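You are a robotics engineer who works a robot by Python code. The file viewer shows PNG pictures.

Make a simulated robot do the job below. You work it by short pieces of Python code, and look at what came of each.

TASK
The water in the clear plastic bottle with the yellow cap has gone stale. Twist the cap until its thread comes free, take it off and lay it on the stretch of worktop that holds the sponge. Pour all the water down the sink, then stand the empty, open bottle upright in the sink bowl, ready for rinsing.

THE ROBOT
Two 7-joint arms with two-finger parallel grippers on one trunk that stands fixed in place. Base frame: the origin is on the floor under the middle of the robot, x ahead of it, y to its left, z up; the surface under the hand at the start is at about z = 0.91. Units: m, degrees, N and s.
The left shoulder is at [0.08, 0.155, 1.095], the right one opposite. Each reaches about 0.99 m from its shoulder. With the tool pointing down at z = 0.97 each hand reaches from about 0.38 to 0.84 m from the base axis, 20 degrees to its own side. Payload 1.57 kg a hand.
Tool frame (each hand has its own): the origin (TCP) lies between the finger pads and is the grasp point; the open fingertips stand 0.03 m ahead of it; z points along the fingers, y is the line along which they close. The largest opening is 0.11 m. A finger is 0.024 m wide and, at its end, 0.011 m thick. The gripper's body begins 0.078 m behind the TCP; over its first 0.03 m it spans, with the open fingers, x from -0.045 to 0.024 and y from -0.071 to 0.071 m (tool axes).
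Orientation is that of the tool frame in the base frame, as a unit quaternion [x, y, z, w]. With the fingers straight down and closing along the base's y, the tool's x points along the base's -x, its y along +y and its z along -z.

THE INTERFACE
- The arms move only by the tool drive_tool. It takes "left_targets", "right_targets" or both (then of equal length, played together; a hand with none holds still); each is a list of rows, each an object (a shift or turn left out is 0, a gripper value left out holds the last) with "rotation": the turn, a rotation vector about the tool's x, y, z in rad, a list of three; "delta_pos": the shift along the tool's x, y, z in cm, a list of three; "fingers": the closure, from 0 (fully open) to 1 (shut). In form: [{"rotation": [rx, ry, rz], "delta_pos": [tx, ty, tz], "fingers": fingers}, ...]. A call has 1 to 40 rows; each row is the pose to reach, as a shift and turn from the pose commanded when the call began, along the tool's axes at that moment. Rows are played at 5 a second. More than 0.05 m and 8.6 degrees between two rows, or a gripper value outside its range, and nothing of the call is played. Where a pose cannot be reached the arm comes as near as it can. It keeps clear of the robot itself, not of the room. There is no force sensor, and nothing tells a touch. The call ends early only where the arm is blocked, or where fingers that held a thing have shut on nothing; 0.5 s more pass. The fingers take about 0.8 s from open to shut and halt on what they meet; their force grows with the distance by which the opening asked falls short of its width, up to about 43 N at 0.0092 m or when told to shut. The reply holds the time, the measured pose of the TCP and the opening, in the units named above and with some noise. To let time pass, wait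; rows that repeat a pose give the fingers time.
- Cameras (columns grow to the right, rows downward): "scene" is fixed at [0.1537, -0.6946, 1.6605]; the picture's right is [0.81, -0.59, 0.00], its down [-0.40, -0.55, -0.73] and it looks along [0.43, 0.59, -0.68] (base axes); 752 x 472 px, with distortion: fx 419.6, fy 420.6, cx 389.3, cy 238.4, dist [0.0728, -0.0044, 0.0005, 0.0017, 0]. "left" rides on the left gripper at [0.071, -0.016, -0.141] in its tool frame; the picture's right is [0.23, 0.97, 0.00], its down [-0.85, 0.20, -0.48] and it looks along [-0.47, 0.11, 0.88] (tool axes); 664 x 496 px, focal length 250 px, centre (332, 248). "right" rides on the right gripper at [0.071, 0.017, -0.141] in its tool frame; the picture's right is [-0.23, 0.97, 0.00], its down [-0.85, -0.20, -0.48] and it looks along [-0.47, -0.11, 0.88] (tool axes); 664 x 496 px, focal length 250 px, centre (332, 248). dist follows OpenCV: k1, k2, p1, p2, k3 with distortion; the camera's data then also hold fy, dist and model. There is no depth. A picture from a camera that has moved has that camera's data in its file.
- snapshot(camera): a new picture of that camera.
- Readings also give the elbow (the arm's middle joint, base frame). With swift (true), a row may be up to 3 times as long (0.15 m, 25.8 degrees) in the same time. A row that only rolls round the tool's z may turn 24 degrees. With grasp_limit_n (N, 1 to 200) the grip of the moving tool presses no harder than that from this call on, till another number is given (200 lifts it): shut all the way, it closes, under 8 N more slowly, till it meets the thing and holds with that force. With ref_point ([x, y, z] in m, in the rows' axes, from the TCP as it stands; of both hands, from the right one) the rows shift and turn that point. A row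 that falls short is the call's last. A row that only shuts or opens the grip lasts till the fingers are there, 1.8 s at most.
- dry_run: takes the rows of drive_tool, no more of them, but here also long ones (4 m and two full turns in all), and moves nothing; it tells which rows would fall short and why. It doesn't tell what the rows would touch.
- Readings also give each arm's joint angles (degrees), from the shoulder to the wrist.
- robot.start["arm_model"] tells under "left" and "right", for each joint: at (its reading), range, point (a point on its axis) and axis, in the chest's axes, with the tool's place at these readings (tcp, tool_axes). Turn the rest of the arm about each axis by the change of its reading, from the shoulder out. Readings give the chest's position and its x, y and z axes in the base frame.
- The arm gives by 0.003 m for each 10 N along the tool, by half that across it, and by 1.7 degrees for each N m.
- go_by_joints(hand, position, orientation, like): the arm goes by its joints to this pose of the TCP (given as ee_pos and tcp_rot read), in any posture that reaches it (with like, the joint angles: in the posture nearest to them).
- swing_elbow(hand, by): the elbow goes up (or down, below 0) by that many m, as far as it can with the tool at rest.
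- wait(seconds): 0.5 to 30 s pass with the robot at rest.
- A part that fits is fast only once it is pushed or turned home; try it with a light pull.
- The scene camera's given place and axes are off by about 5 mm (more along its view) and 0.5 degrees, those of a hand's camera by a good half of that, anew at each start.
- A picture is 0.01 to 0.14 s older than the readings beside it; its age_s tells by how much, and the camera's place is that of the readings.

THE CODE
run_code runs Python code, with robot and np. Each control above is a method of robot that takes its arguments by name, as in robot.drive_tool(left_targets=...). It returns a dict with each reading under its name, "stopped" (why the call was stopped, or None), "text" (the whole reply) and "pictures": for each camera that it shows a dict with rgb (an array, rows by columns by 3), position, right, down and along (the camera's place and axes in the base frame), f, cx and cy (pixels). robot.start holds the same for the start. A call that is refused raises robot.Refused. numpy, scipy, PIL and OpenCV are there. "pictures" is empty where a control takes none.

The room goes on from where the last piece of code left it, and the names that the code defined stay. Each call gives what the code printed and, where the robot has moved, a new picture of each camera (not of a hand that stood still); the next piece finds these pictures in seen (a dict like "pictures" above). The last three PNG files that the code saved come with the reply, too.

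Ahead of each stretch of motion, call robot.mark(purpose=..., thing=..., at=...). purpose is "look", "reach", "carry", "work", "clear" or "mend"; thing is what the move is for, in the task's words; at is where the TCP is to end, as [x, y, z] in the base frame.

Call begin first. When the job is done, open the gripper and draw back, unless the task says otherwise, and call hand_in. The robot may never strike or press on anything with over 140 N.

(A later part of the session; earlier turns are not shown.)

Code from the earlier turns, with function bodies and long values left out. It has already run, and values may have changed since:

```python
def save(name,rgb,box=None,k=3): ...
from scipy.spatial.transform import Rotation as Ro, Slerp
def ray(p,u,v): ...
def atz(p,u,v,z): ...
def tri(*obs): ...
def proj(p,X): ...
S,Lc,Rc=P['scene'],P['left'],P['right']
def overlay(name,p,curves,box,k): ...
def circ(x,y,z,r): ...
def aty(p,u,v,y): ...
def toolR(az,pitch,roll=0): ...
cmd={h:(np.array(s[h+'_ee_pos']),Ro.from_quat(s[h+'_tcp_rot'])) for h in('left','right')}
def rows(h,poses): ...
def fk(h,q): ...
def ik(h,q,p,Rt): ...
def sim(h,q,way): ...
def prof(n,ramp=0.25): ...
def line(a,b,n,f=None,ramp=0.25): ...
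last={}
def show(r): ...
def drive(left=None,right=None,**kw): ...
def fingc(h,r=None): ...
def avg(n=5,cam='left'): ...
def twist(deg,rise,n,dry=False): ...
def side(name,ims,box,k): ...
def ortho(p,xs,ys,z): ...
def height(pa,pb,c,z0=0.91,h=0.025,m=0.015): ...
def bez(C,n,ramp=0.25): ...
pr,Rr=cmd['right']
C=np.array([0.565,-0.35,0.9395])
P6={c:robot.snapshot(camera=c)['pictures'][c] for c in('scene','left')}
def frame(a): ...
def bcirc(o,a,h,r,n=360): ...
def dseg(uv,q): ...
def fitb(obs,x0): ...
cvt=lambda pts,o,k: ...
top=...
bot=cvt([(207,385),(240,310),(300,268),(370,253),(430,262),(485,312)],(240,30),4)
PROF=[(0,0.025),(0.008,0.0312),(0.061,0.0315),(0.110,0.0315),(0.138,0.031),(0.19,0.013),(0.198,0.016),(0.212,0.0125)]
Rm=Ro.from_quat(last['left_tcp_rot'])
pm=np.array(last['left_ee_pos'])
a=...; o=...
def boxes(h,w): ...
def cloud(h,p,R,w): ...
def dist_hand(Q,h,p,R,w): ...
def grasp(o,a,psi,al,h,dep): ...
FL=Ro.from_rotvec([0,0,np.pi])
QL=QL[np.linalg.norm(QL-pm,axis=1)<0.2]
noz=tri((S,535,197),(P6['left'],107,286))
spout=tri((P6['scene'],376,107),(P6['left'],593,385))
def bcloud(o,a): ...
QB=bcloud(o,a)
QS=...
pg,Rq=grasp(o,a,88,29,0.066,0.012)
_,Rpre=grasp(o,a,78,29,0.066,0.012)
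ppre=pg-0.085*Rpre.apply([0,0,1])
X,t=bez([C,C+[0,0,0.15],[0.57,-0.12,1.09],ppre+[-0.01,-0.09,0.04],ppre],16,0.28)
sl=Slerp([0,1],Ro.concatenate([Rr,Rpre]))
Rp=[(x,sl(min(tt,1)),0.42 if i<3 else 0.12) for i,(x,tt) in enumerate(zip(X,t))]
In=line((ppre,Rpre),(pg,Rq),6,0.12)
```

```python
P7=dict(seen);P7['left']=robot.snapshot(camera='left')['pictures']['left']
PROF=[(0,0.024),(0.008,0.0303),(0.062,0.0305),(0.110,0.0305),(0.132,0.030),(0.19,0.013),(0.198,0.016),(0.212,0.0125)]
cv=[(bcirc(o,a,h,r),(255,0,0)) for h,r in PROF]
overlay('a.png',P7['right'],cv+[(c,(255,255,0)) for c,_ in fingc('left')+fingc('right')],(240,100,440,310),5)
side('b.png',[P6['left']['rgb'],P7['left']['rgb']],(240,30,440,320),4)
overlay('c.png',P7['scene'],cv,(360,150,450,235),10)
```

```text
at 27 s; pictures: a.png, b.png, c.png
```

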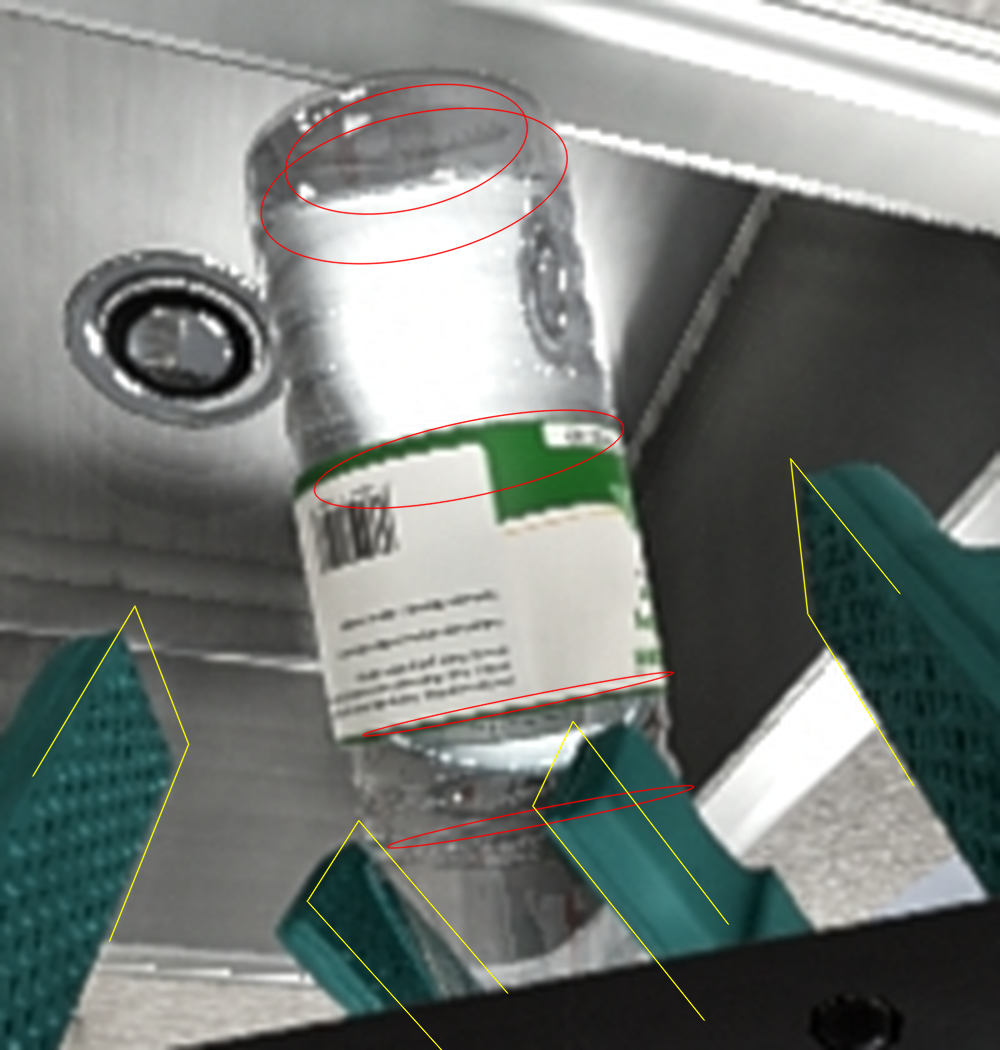

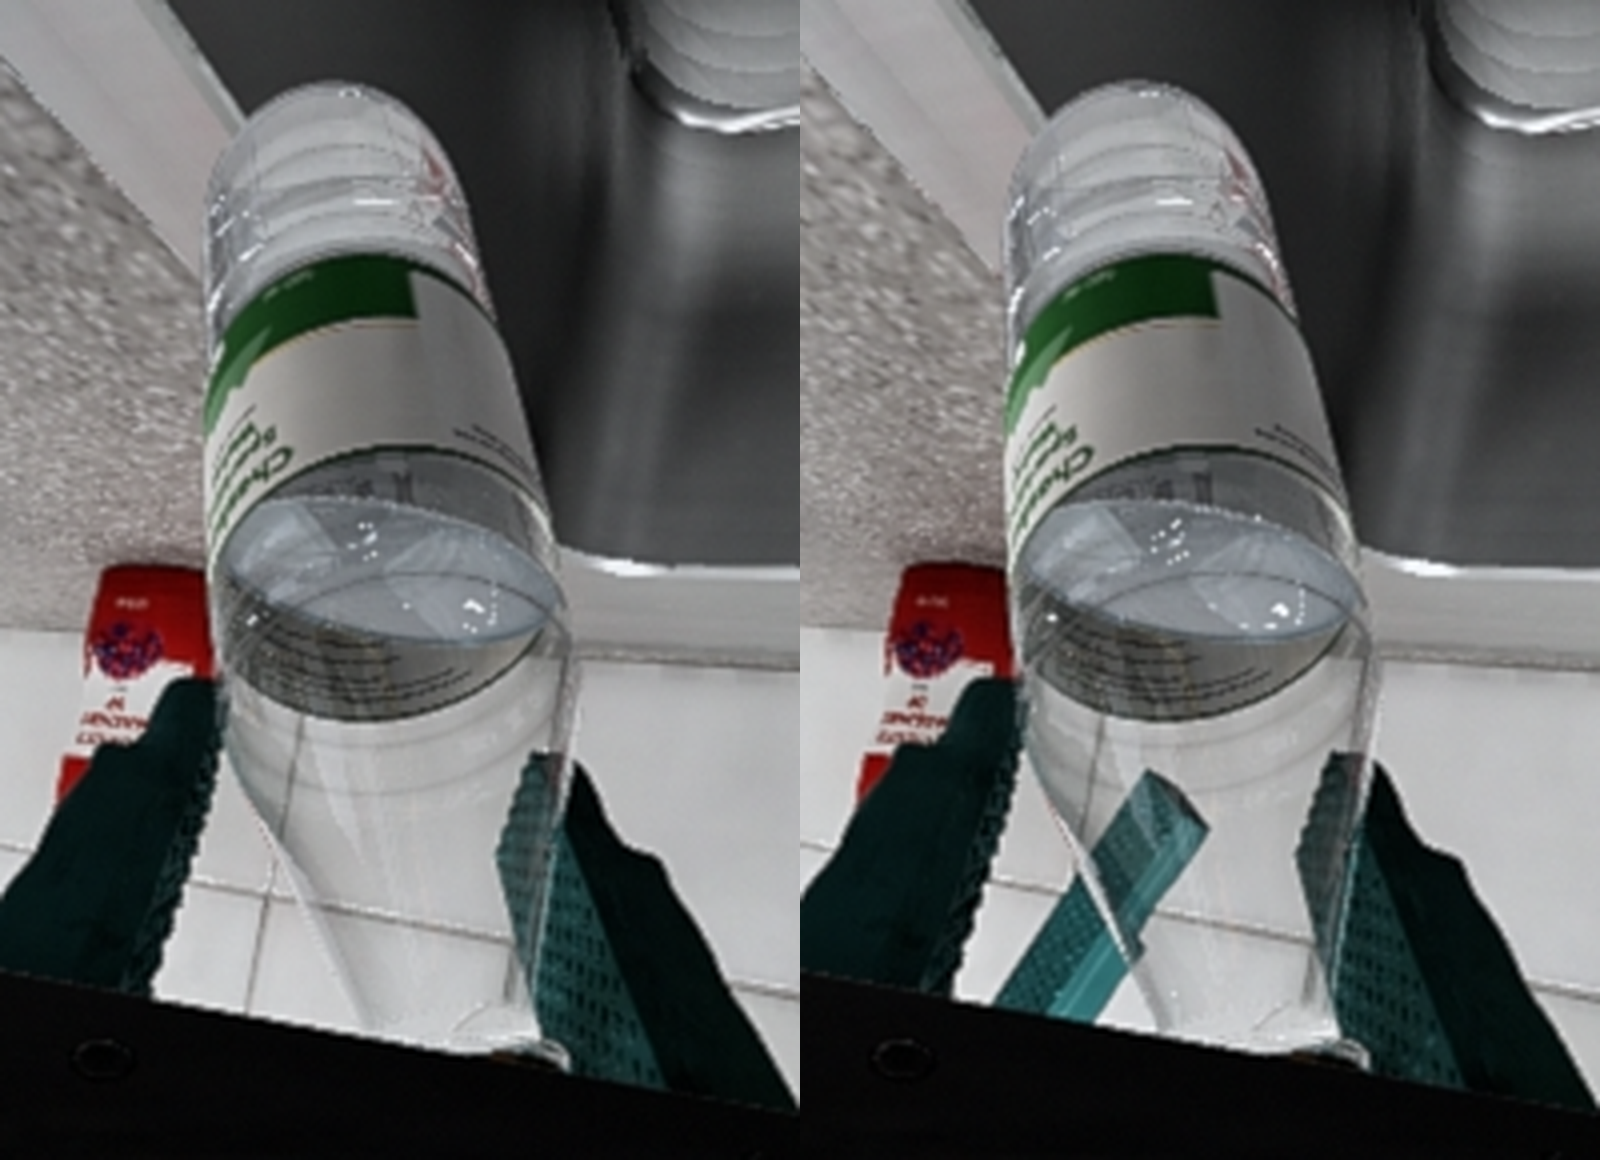

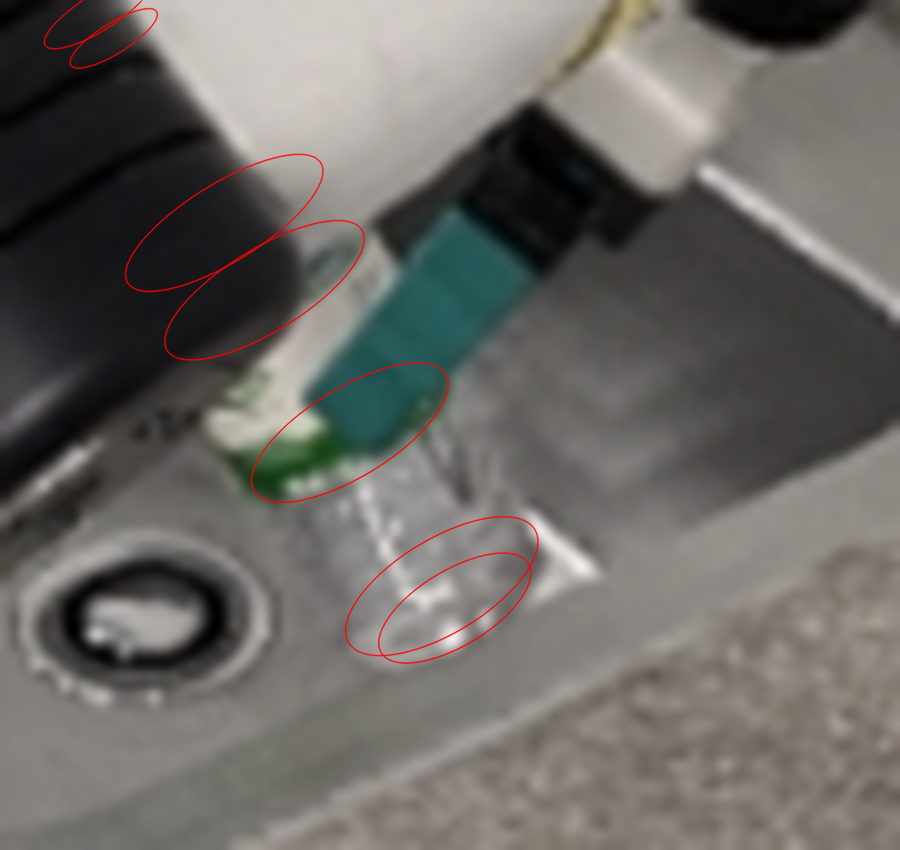

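```python
topR=cvt([(337,738),(420,731),(520,716),(600,701),(664,685)],(240,100),5)
botR=cvt([(294,492),(330,465),(400,440),(480,425),(550,418),(610,423)],(240,100),5)
for RBt in(0.0305,0.031,0.0315,0.032):
    o2,a2,e=fitb([(P7['left'],0.110,RBt,top),(P7['left'],0.061,RBt,bot),(P7['right'],0.110,RBt,topR),(P7['right'],0.061,RBt,botR),(P6['scene'],0.198,0,cvt([(483,400)],(310,100),8))],[0.72,0.015,0.915,-0.43,-0.3])
    print(RBt,o2,a2,o2+a2*0.066,np.round(np.sqrt(np.mean(e**2)),2))
print(o+a*0.066)
o2,a2,e=fitb([(P7['left'],0.110,0.031,top),(P7['left'],0.061,0.031,bot),(P7['right'],0.110,0.031,topR),(P7['right'],0.061,0.031,botR),(P6['scene'],0.198,0,cvt([(483,400)],(310,100),8))],[0.72,0.015,0.915,-0.43,-0.3])
PROF=[(0,0.025),(0.006,0.0305),(0.061,0.031),(0.110,0.031),(0.132,0.030),(0.19,0.013),(0.198,0.016),(0.212,0.0125)]
cv=[(bcirc(o2,a2,h,r),(255,0,0)) for h,r in PROF]
overlay('a.png',P7['right'],cv,(240,100,440,310),5)
overlay('b.png',P7['left'],cv,(240,30,440,320),4)
Rn=Ro.from_quat(last['right_tcp_rot']);print(Rn.inv().apply(P7['right']['position']-last['right_ee_pos']),Rn.inv().apply(P7['right']['along']))
print('rim edge',atz(P7['right'],240+100/5,100+33/5,0.911),atz(P7['right'],240+800/5,100+188/5,0.911))
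```

```text
0.0305 [0.726  0.0175 0.9157] [-0.298   0.4239  0.8553] [0.7063 0.0455 0.9722] 1.63
0.031 [0.7261 0.0174 0.9158] [-0.2954  0.4235  0.8564] [0.7066 0.0454 0.9724] 1.64
0.0315 [0.7261 0.0173 0.9159] [-0.2925  0.4236  0.8573] [0.7068 0.0453 0.9725] 1.73
0.032 [0.7261 0.0173 0.916 ] [-0.2897  0.4236  0.8583] [0.707  0.0452 0.9727] 1.94
[0.7065 0.0451 0.9711]
[ 0.0703  0.0154 -0.1422] [-0.4681 -0.1111  0.8768]
rim edge [0.7841 0.0094 0.911 ] [0.6447 0.009  0.911 ]
at 27 s; pictures: a.png, b.png
```

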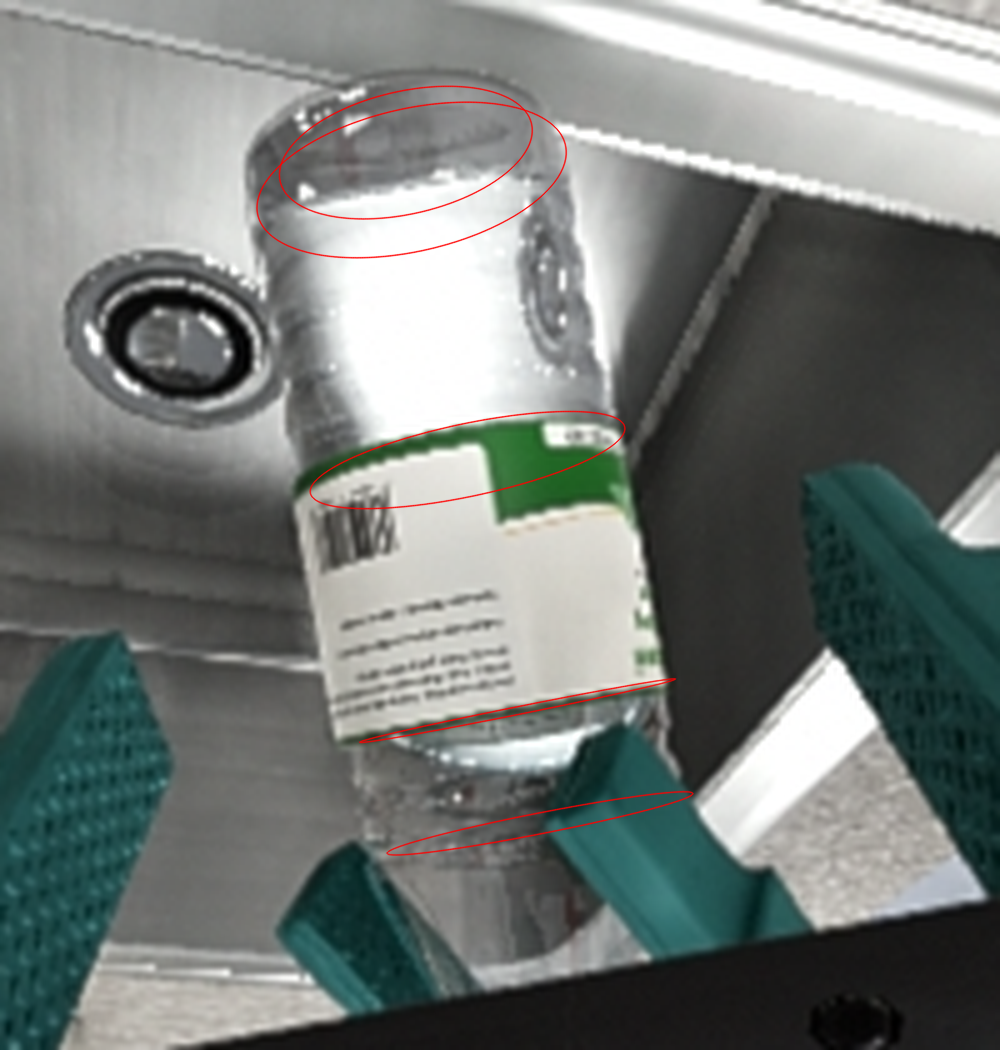

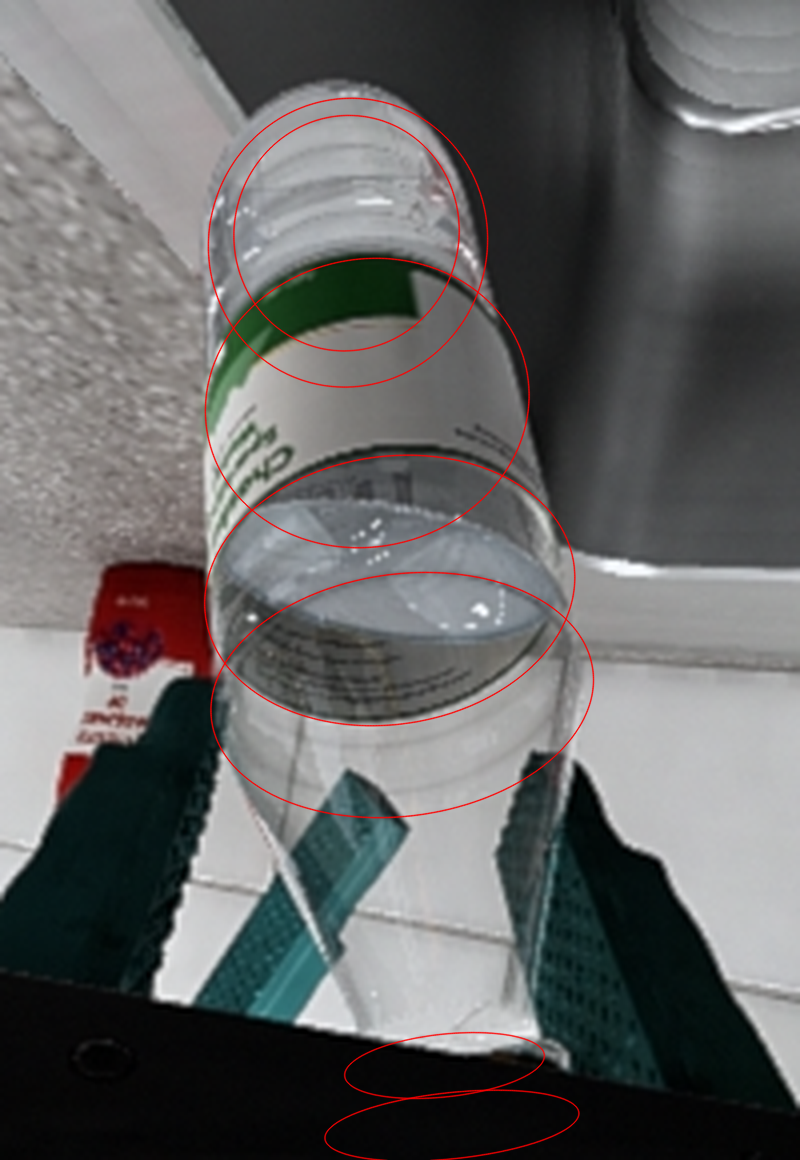

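```python
o3=o2+[0.003,-0.002,-0.001];a3=a2
pg,Rq=grasp(o3,a3,88,29,0.068,0.011)
offR=np.array([-0.0007,-0.0005,-0.0005])
print(min(dist_hand(QL,'right',pg,Rq,w) for w in(0.1,0.08,0.06)))
In=line(cmd['right'],(pg-offR,Rq),7,0.12)
print(robot.dry_run(right_targets=rows('right',In))['text'])
robot.mark(purpose='mend',thing='clear plastic bottle that slipped in the left hand',at=pg.tolist())
r=drive(right=In)
P8={c:robot.snapshot(camera=c)['pictures'][c] for c in('scene','right','left')}
cv=[(bcirc(o3,a3,h,r_),(255,0,0)) for h,r_ in PROF[:4]]
overlay('a.png',P8['right'],cv+[(c,(255,255,0)) for c,_ in fingc('right')],(220,100,460,320),5)
overlay('b.png',P8['left'],cv+[(c,(255,255,0)) for c,_ in fingc('right')],(220,30,440,320),4)
```

```text
0.01471933654707195
every row is in reach
t 29.7 stopped None
left [0.6875, 0.0736, 1.0527] err [-0.0025  0.0036  0.0027] rot err [ 0.2   0.12 -0.05] w 0.0542 [32.3, 28.0, 36.5, 120.4, -44.6, -16.5, 4.7] [0.2717, 0.3008, 1.4084]
right [0.7118, 0.0392, 0.9828] err [-0.0007 -0.0008 -0.0003] rot err [-0.4  -0.19  0.13] w 0.0969 [3.0, 62.3, 30.7, 50.0, -7.4, 82.6, -105.9] [0.4429, -0.1802, 1.2491]
at 30 s; pictures: scene, right, a.png, b.png
```

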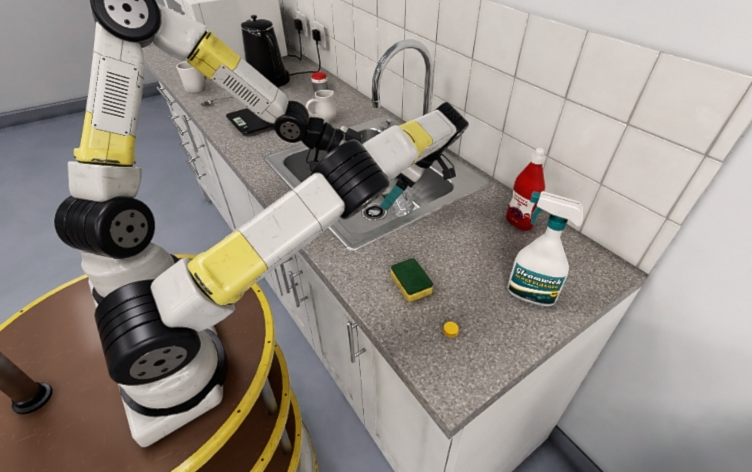

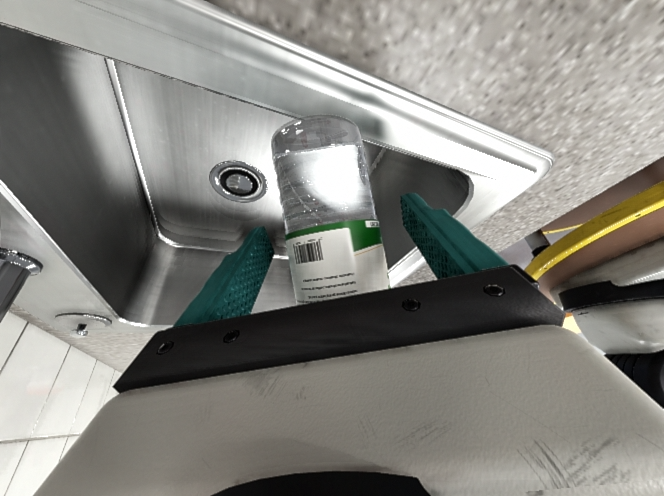

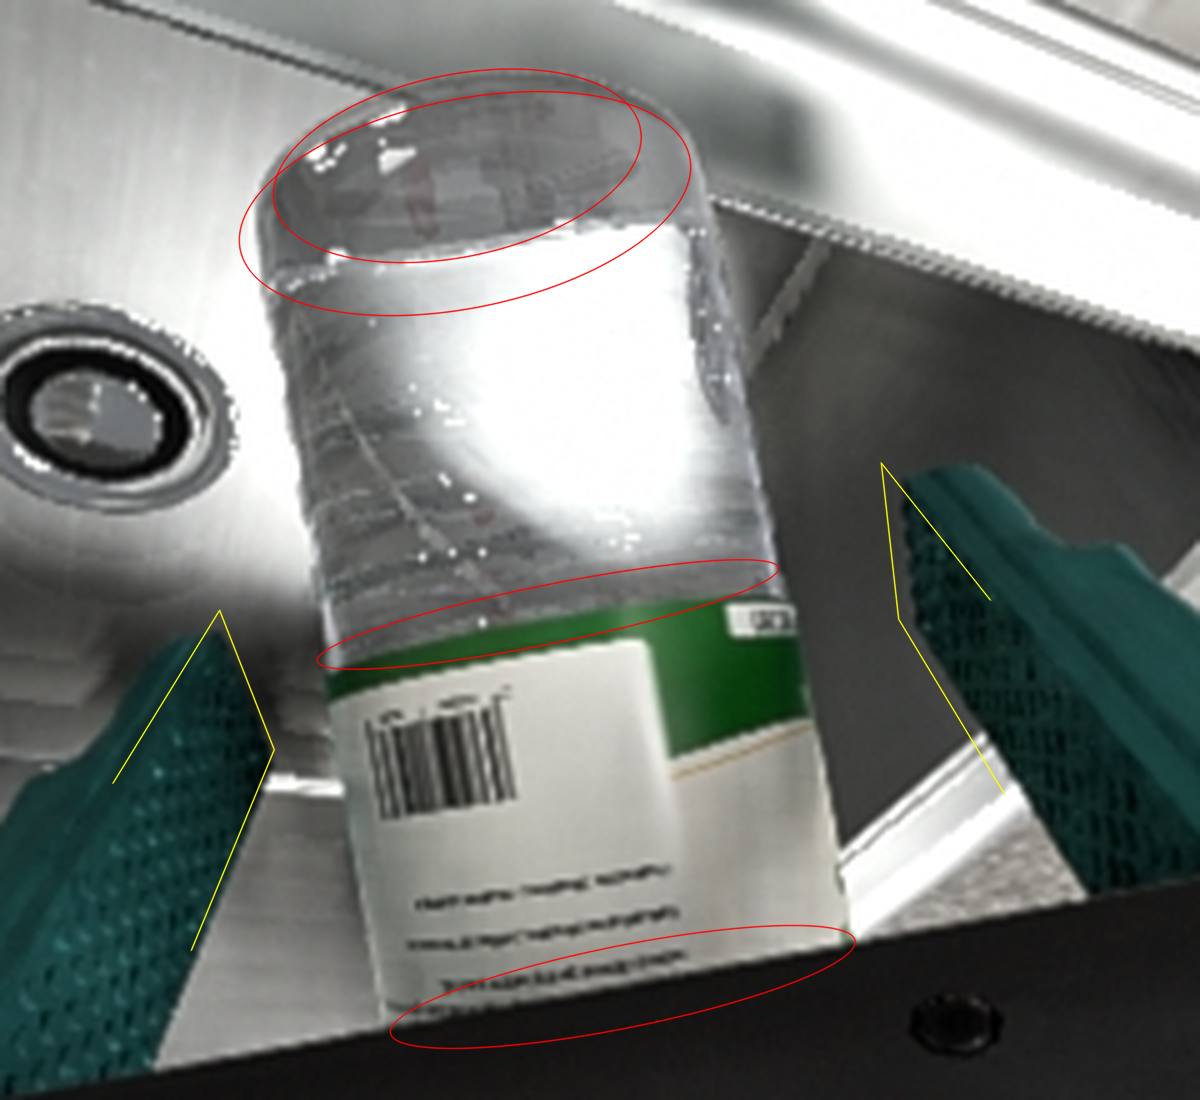

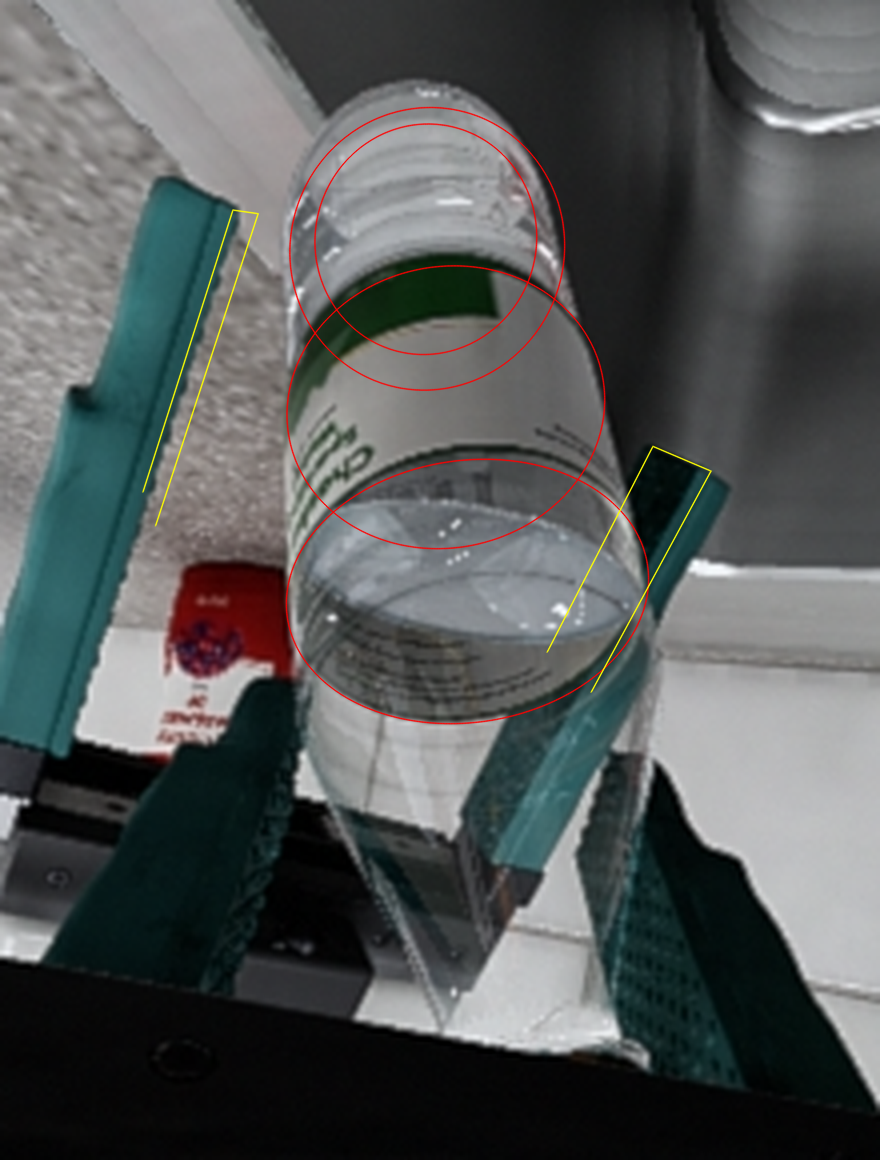

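```python
r=drive(right=[(*cmd['right'],1)],grasp_limit_n=200)
P9={c:robot.snapshot(camera=c)['pictures'][c] for c in('scene','right','left')}
side('a.png',[P8['right']['rgb'],P9['right']['rgb']],(240,100,440,320),4)
side('b.png',[P8['left']['rgb'],P9['left']['rgb']],(220,30,440,320),3)
print(r['text'])
```

```text
t 31.6 stopped None
left [0.6878, 0.0725, 1.0523] err [-0.0022  0.0025  0.0023] rot err [ 0.12 -0.01 -0.21] w 0.0508 [32.5, 28.0, 36.8, 120.5, -45.0, -16.6, 4.8] [0.2717, 0.3013, 1.409]
right [0.7119, 0.039, 0.9827] err [-0.0006 -0.001  -0.0004] rot err [-0.08  0.17  0.12] w 0.0563 [3.1, 62.6, 30.7, 49.5, -7.2, 83.0, -105.8] [0.4444, -0.1789, 1.2423]
t: 31.6
left_ee_pos: [0.6878, 0.0725, 1.0523]
left_tcp_rot: [0.248, 0.83, -0.142, 0.479]
left_gripper_width: 0.0508
left_joint angles: [32.5, 28.0, 36.8, 120.5, -45.0, -16.6, 4.8]
left_elbow: [0.2717, 0.3013, 1.409]
right_ee_pos: [0.7119, 0.039, 0.9827]
right_tcp_rot: [0.851, -0.457, -0.224, -0.129]
right_gripper_width: 0.0563
right_joint angles: [3.1, 62.6, 30.7, 49.5, -7.2, 83.0, -105.8]
right_elbow: [0.4444, -0.1789, 1.2423]
right joints allow a turn about the tool's z of: [300.0, -80.0]
chest position: [0.0844, 0.001, 1.094]
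chest axes: [[1.0, 0.0001, -0.0038], [-0.0001, 1.0, -0.0006], [0.0038, 0.0006, 1.0]]
at 32 s; pictures: scene, right, left, a.png, b.png
```

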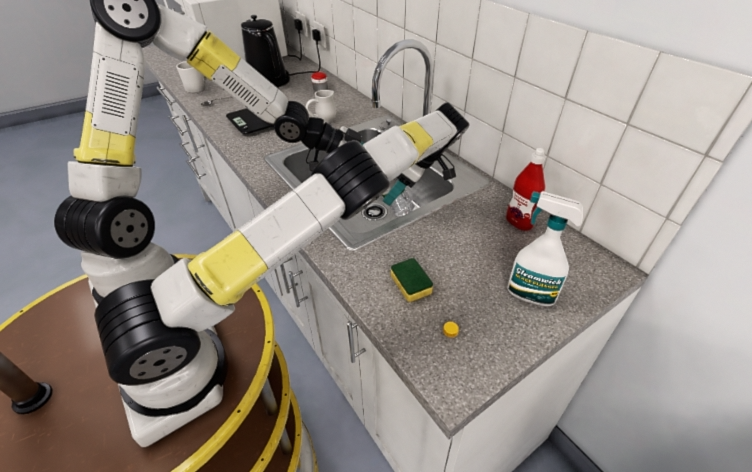

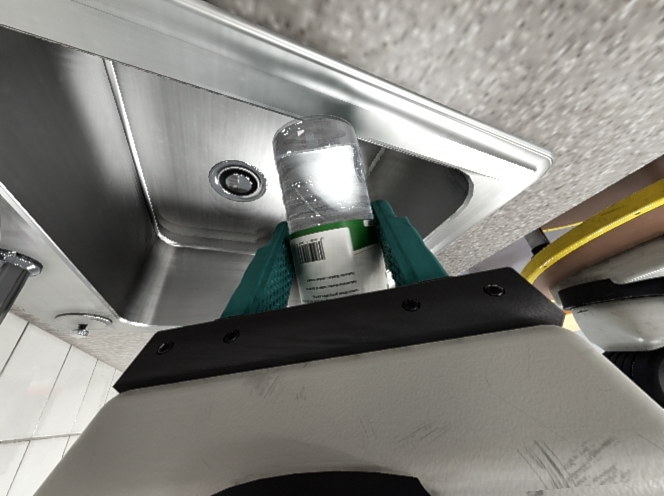

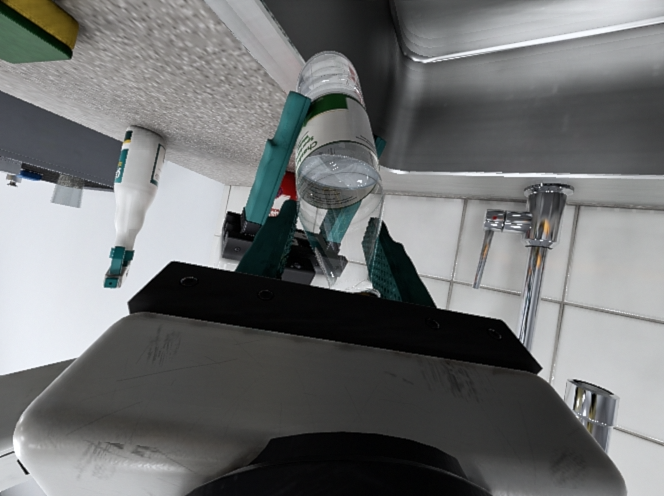

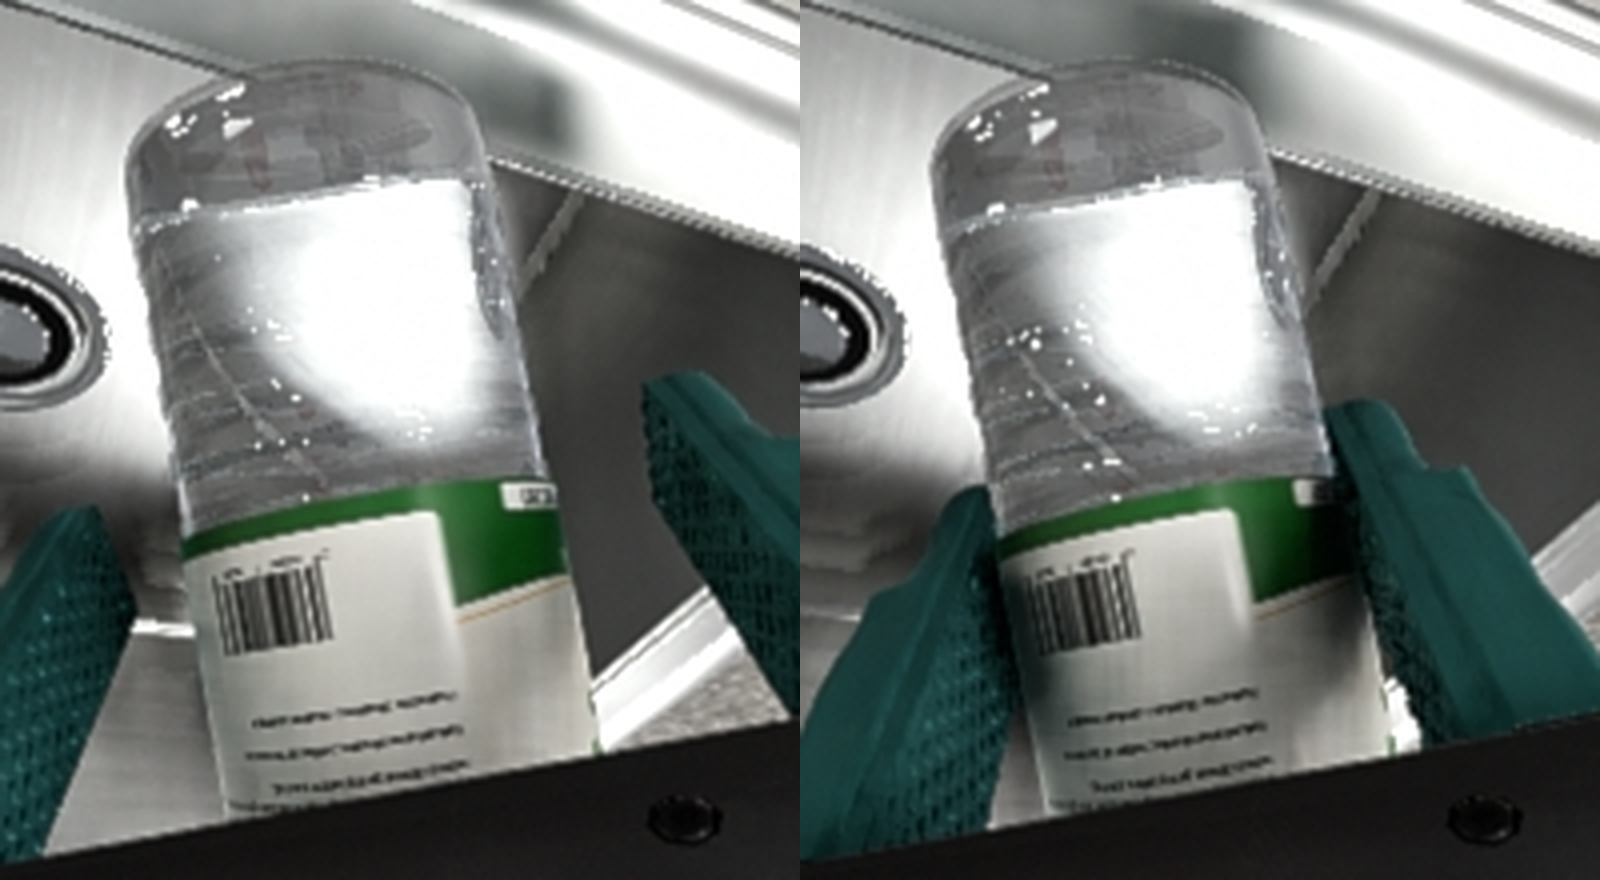

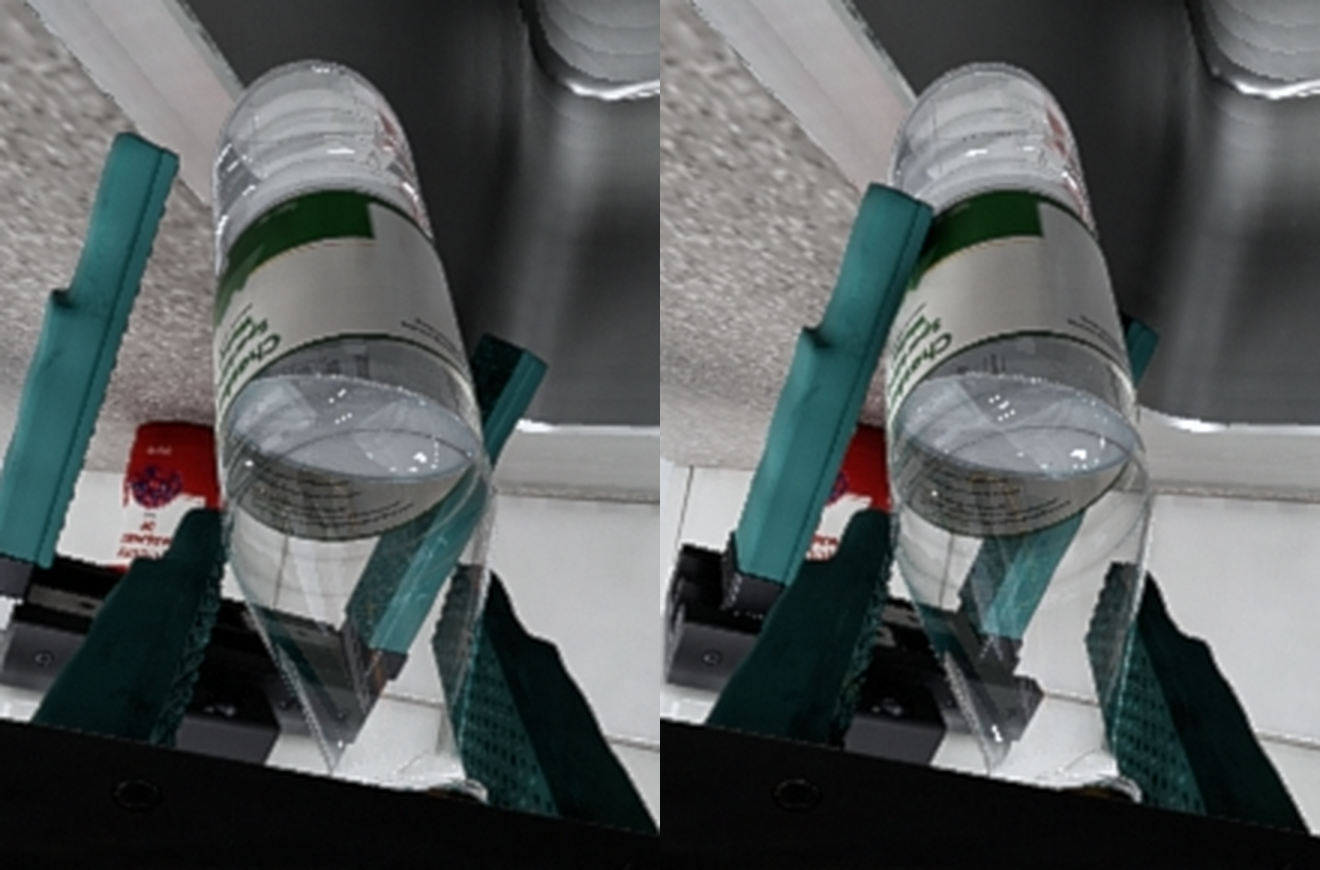

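```python
pl,Rl=cmd['left'];zl=Rl.apply([0,0,1])
park=np.array([0.55,0.34,1.16]);Rpark=toolR(-42,52)
X,t=bez([pl,pl-0.09*zl,pl-0.17*zl,park+[0,-0.1,0],park],13,0.3)
sl=Slerp([0,1],Ro.concatenate([Rl,Rpark]))
Lp=[(x,sl(float(np.clip((tt-0.25)/0.75,0,1))),0.2) for x,tt in zip(X,t)]
prm=np.array(last['right_ee_pos']);Rrm=Ro.from_quat(last['right_tcp_rot'])
QR=cloud('right',prm,Rrm,0.059);QB=bcloud(o3,a3);ol=np.array([-0.002,0.003,0.002])
print([round(dist_hand(QR,'left',pl+ol,Rl,w),3) for w in(0.055,0.07,0.09)])
cl=np.array([[dist_hand(Q,'left',x+ol,R,0.09) for Q in(QR,QB)] for x,R,_ in Lp]);print(cl.T)
d=robot.dry_run(left_targets=rows('left',Lp))['text'];print(d)
if cl.min()>0.007 and d=='every row is in reach':
    robot.mark(purpose='clear',thing='clear plastic bottle, now held by the right hand',at=park.tolist())
    r=drive(left=[(pl,Rl,0.2)])
    P10={c:robot.snapshot(camera=c)['pictures'][c] for c in('right','left')}
    side('a.png',[P9['right']['rgb'],P10['right']['rgb']],(240,100,440,320),4)
    side('b.png',[P9['left']['rgb'],P10['left']['rgb']],(220,30,440,320),3)
```

```text
[np.float64(0.016), np.float64(0.015), np.float64(0.011)]
[[0.0151 0.0197 0.0335 0.0643 0.1015 0.1384 0.1742 0.2091 0.243  0.273
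  0.2942 0.3069 0.311 ]
 [0.014  0.0157 0.0176 0.0203 0.0408 0.0713 0.0988 0.1281 0.158  0.1843
  0.2036 0.2153 0.2192]]
every row is in reach
t 32.9 stopped None
left [0.6879, 0.0713, 1.0516] err [-0.0021  0.0013  0.0016] rot err [0.15 0.2  0.32] w 0.0877 [31.3, 27.8, 35.6, 120.5, -43.6, -16.9, 4.2] [0.2729, 0.296, 1.4095]
right [0.7118, 0.039, 0.9822] err [-0.0007 -0.001  -0.0009] rot err [ 0.16 -0.09  0.02] w 0.0567 [3.4, 62.3, 30.9, 50.3, -7.0, 82.3, -106.0] [0.4414, -0.1825, 1.247]
at 33 s; pictures: scene, left, a.png, b.png
```

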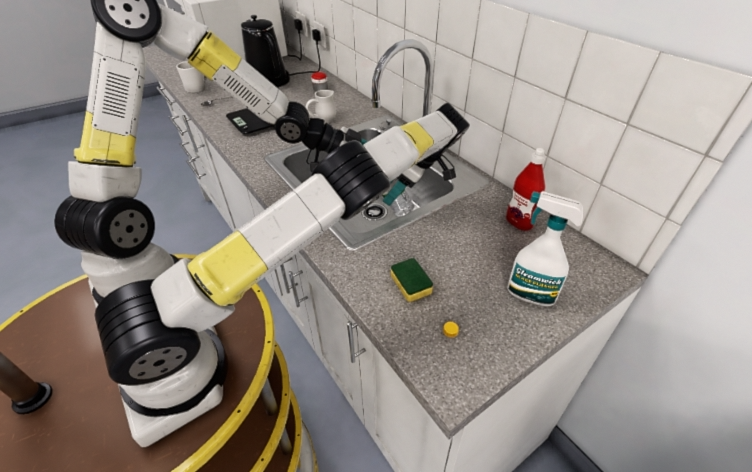

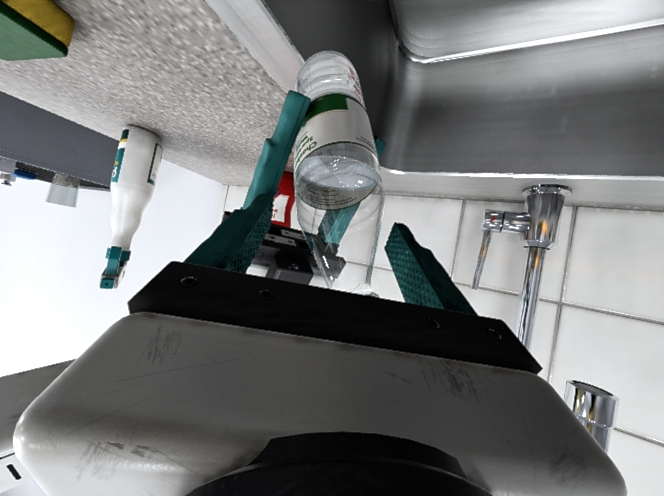

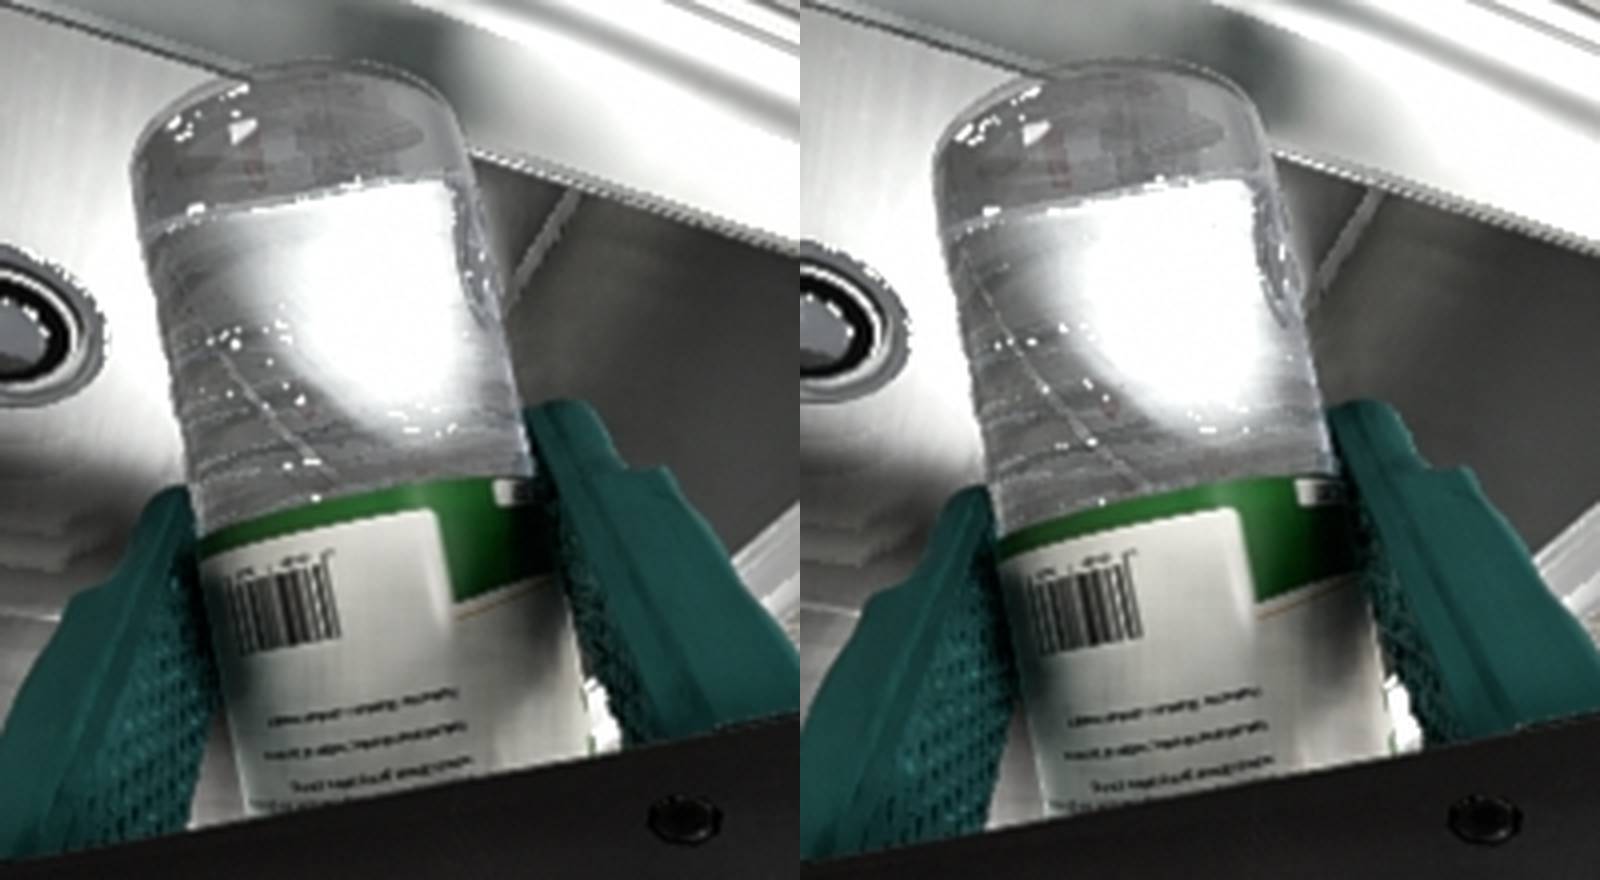

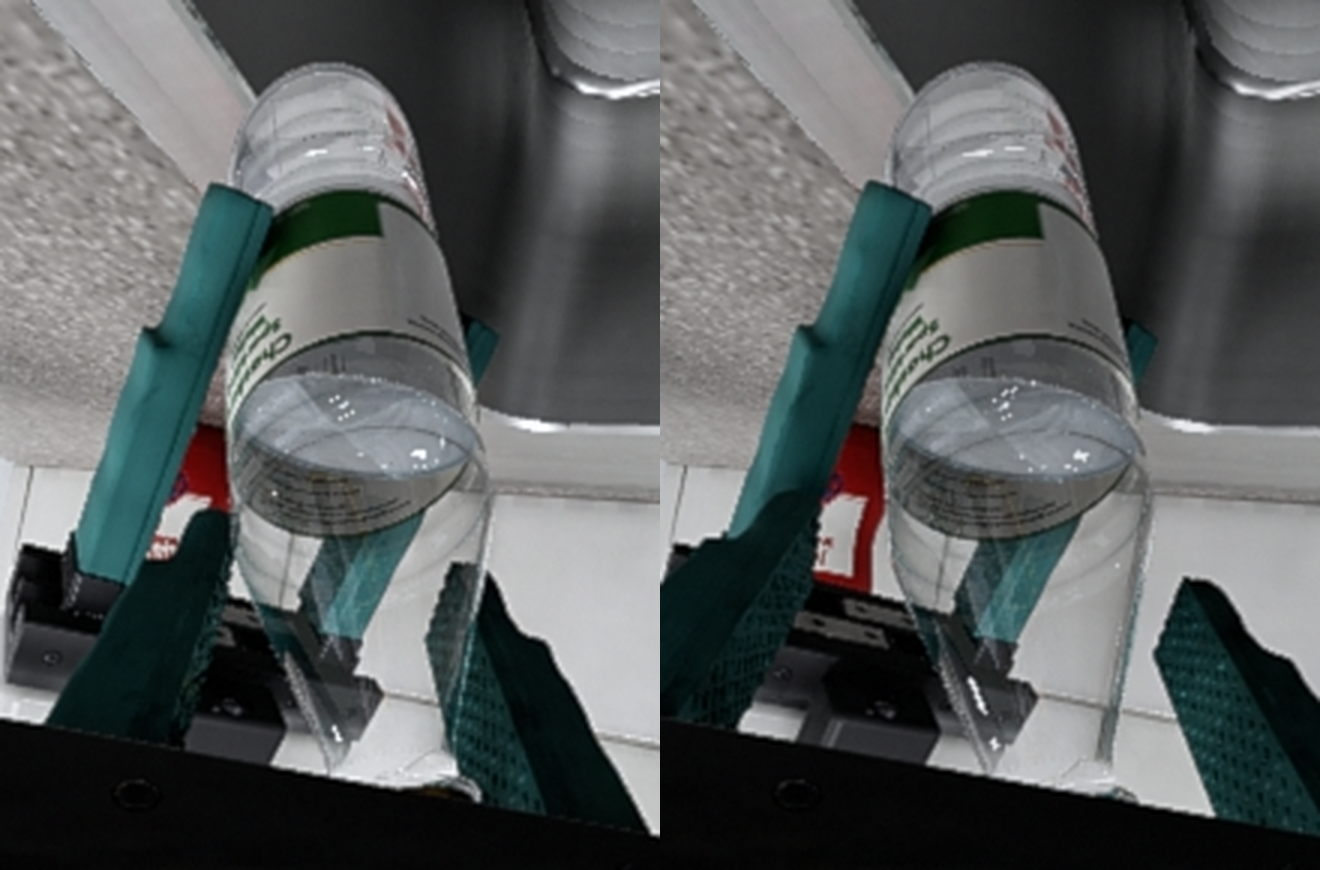

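```python
pr,Rr=cmd['right']
up=pr+0.015*a3
Rp=[(pr,Rr,1)]*8+line((pr,Rr),(up,Rr),5,1)
robot.mark(purpose='carry',thing='clear plastic bottle off the edge of the sink (left hand draws back)',at=up.tolist())
r=drive(Lp,Rp)
P11={c:robot.snapshot(camera=c)['pictures'][c] for c in('right','left')}
side('a.png',[P10['right']['rgb'],P11['right']['rgb']],(240,100,440,320),4)
```

```text
t 36.6 stopped None
left [0.548, 0.3408, 1.1613] err [-0.002   0.0008  0.0013] rot err [-0.19  0.19 -0.1 ] w 0.0877 [68.8, 8.9, 38.8, 102.8, -152.3, -57.6, 92.1] [0.1361, 0.2915, 1.4612]
right [0.7078, 0.0444, 0.9957] err [-0.0003 -0.002  -0.0002] rot err [-0.05 -0.25  0.07] w 0.0567 [2.9, 61.0, 31.1, 50.9, -6.8, 82.6, -105.0] [0.4406, -0.1783, 1.256]
at 37 s; pictures: scene, right, left, a.png
```

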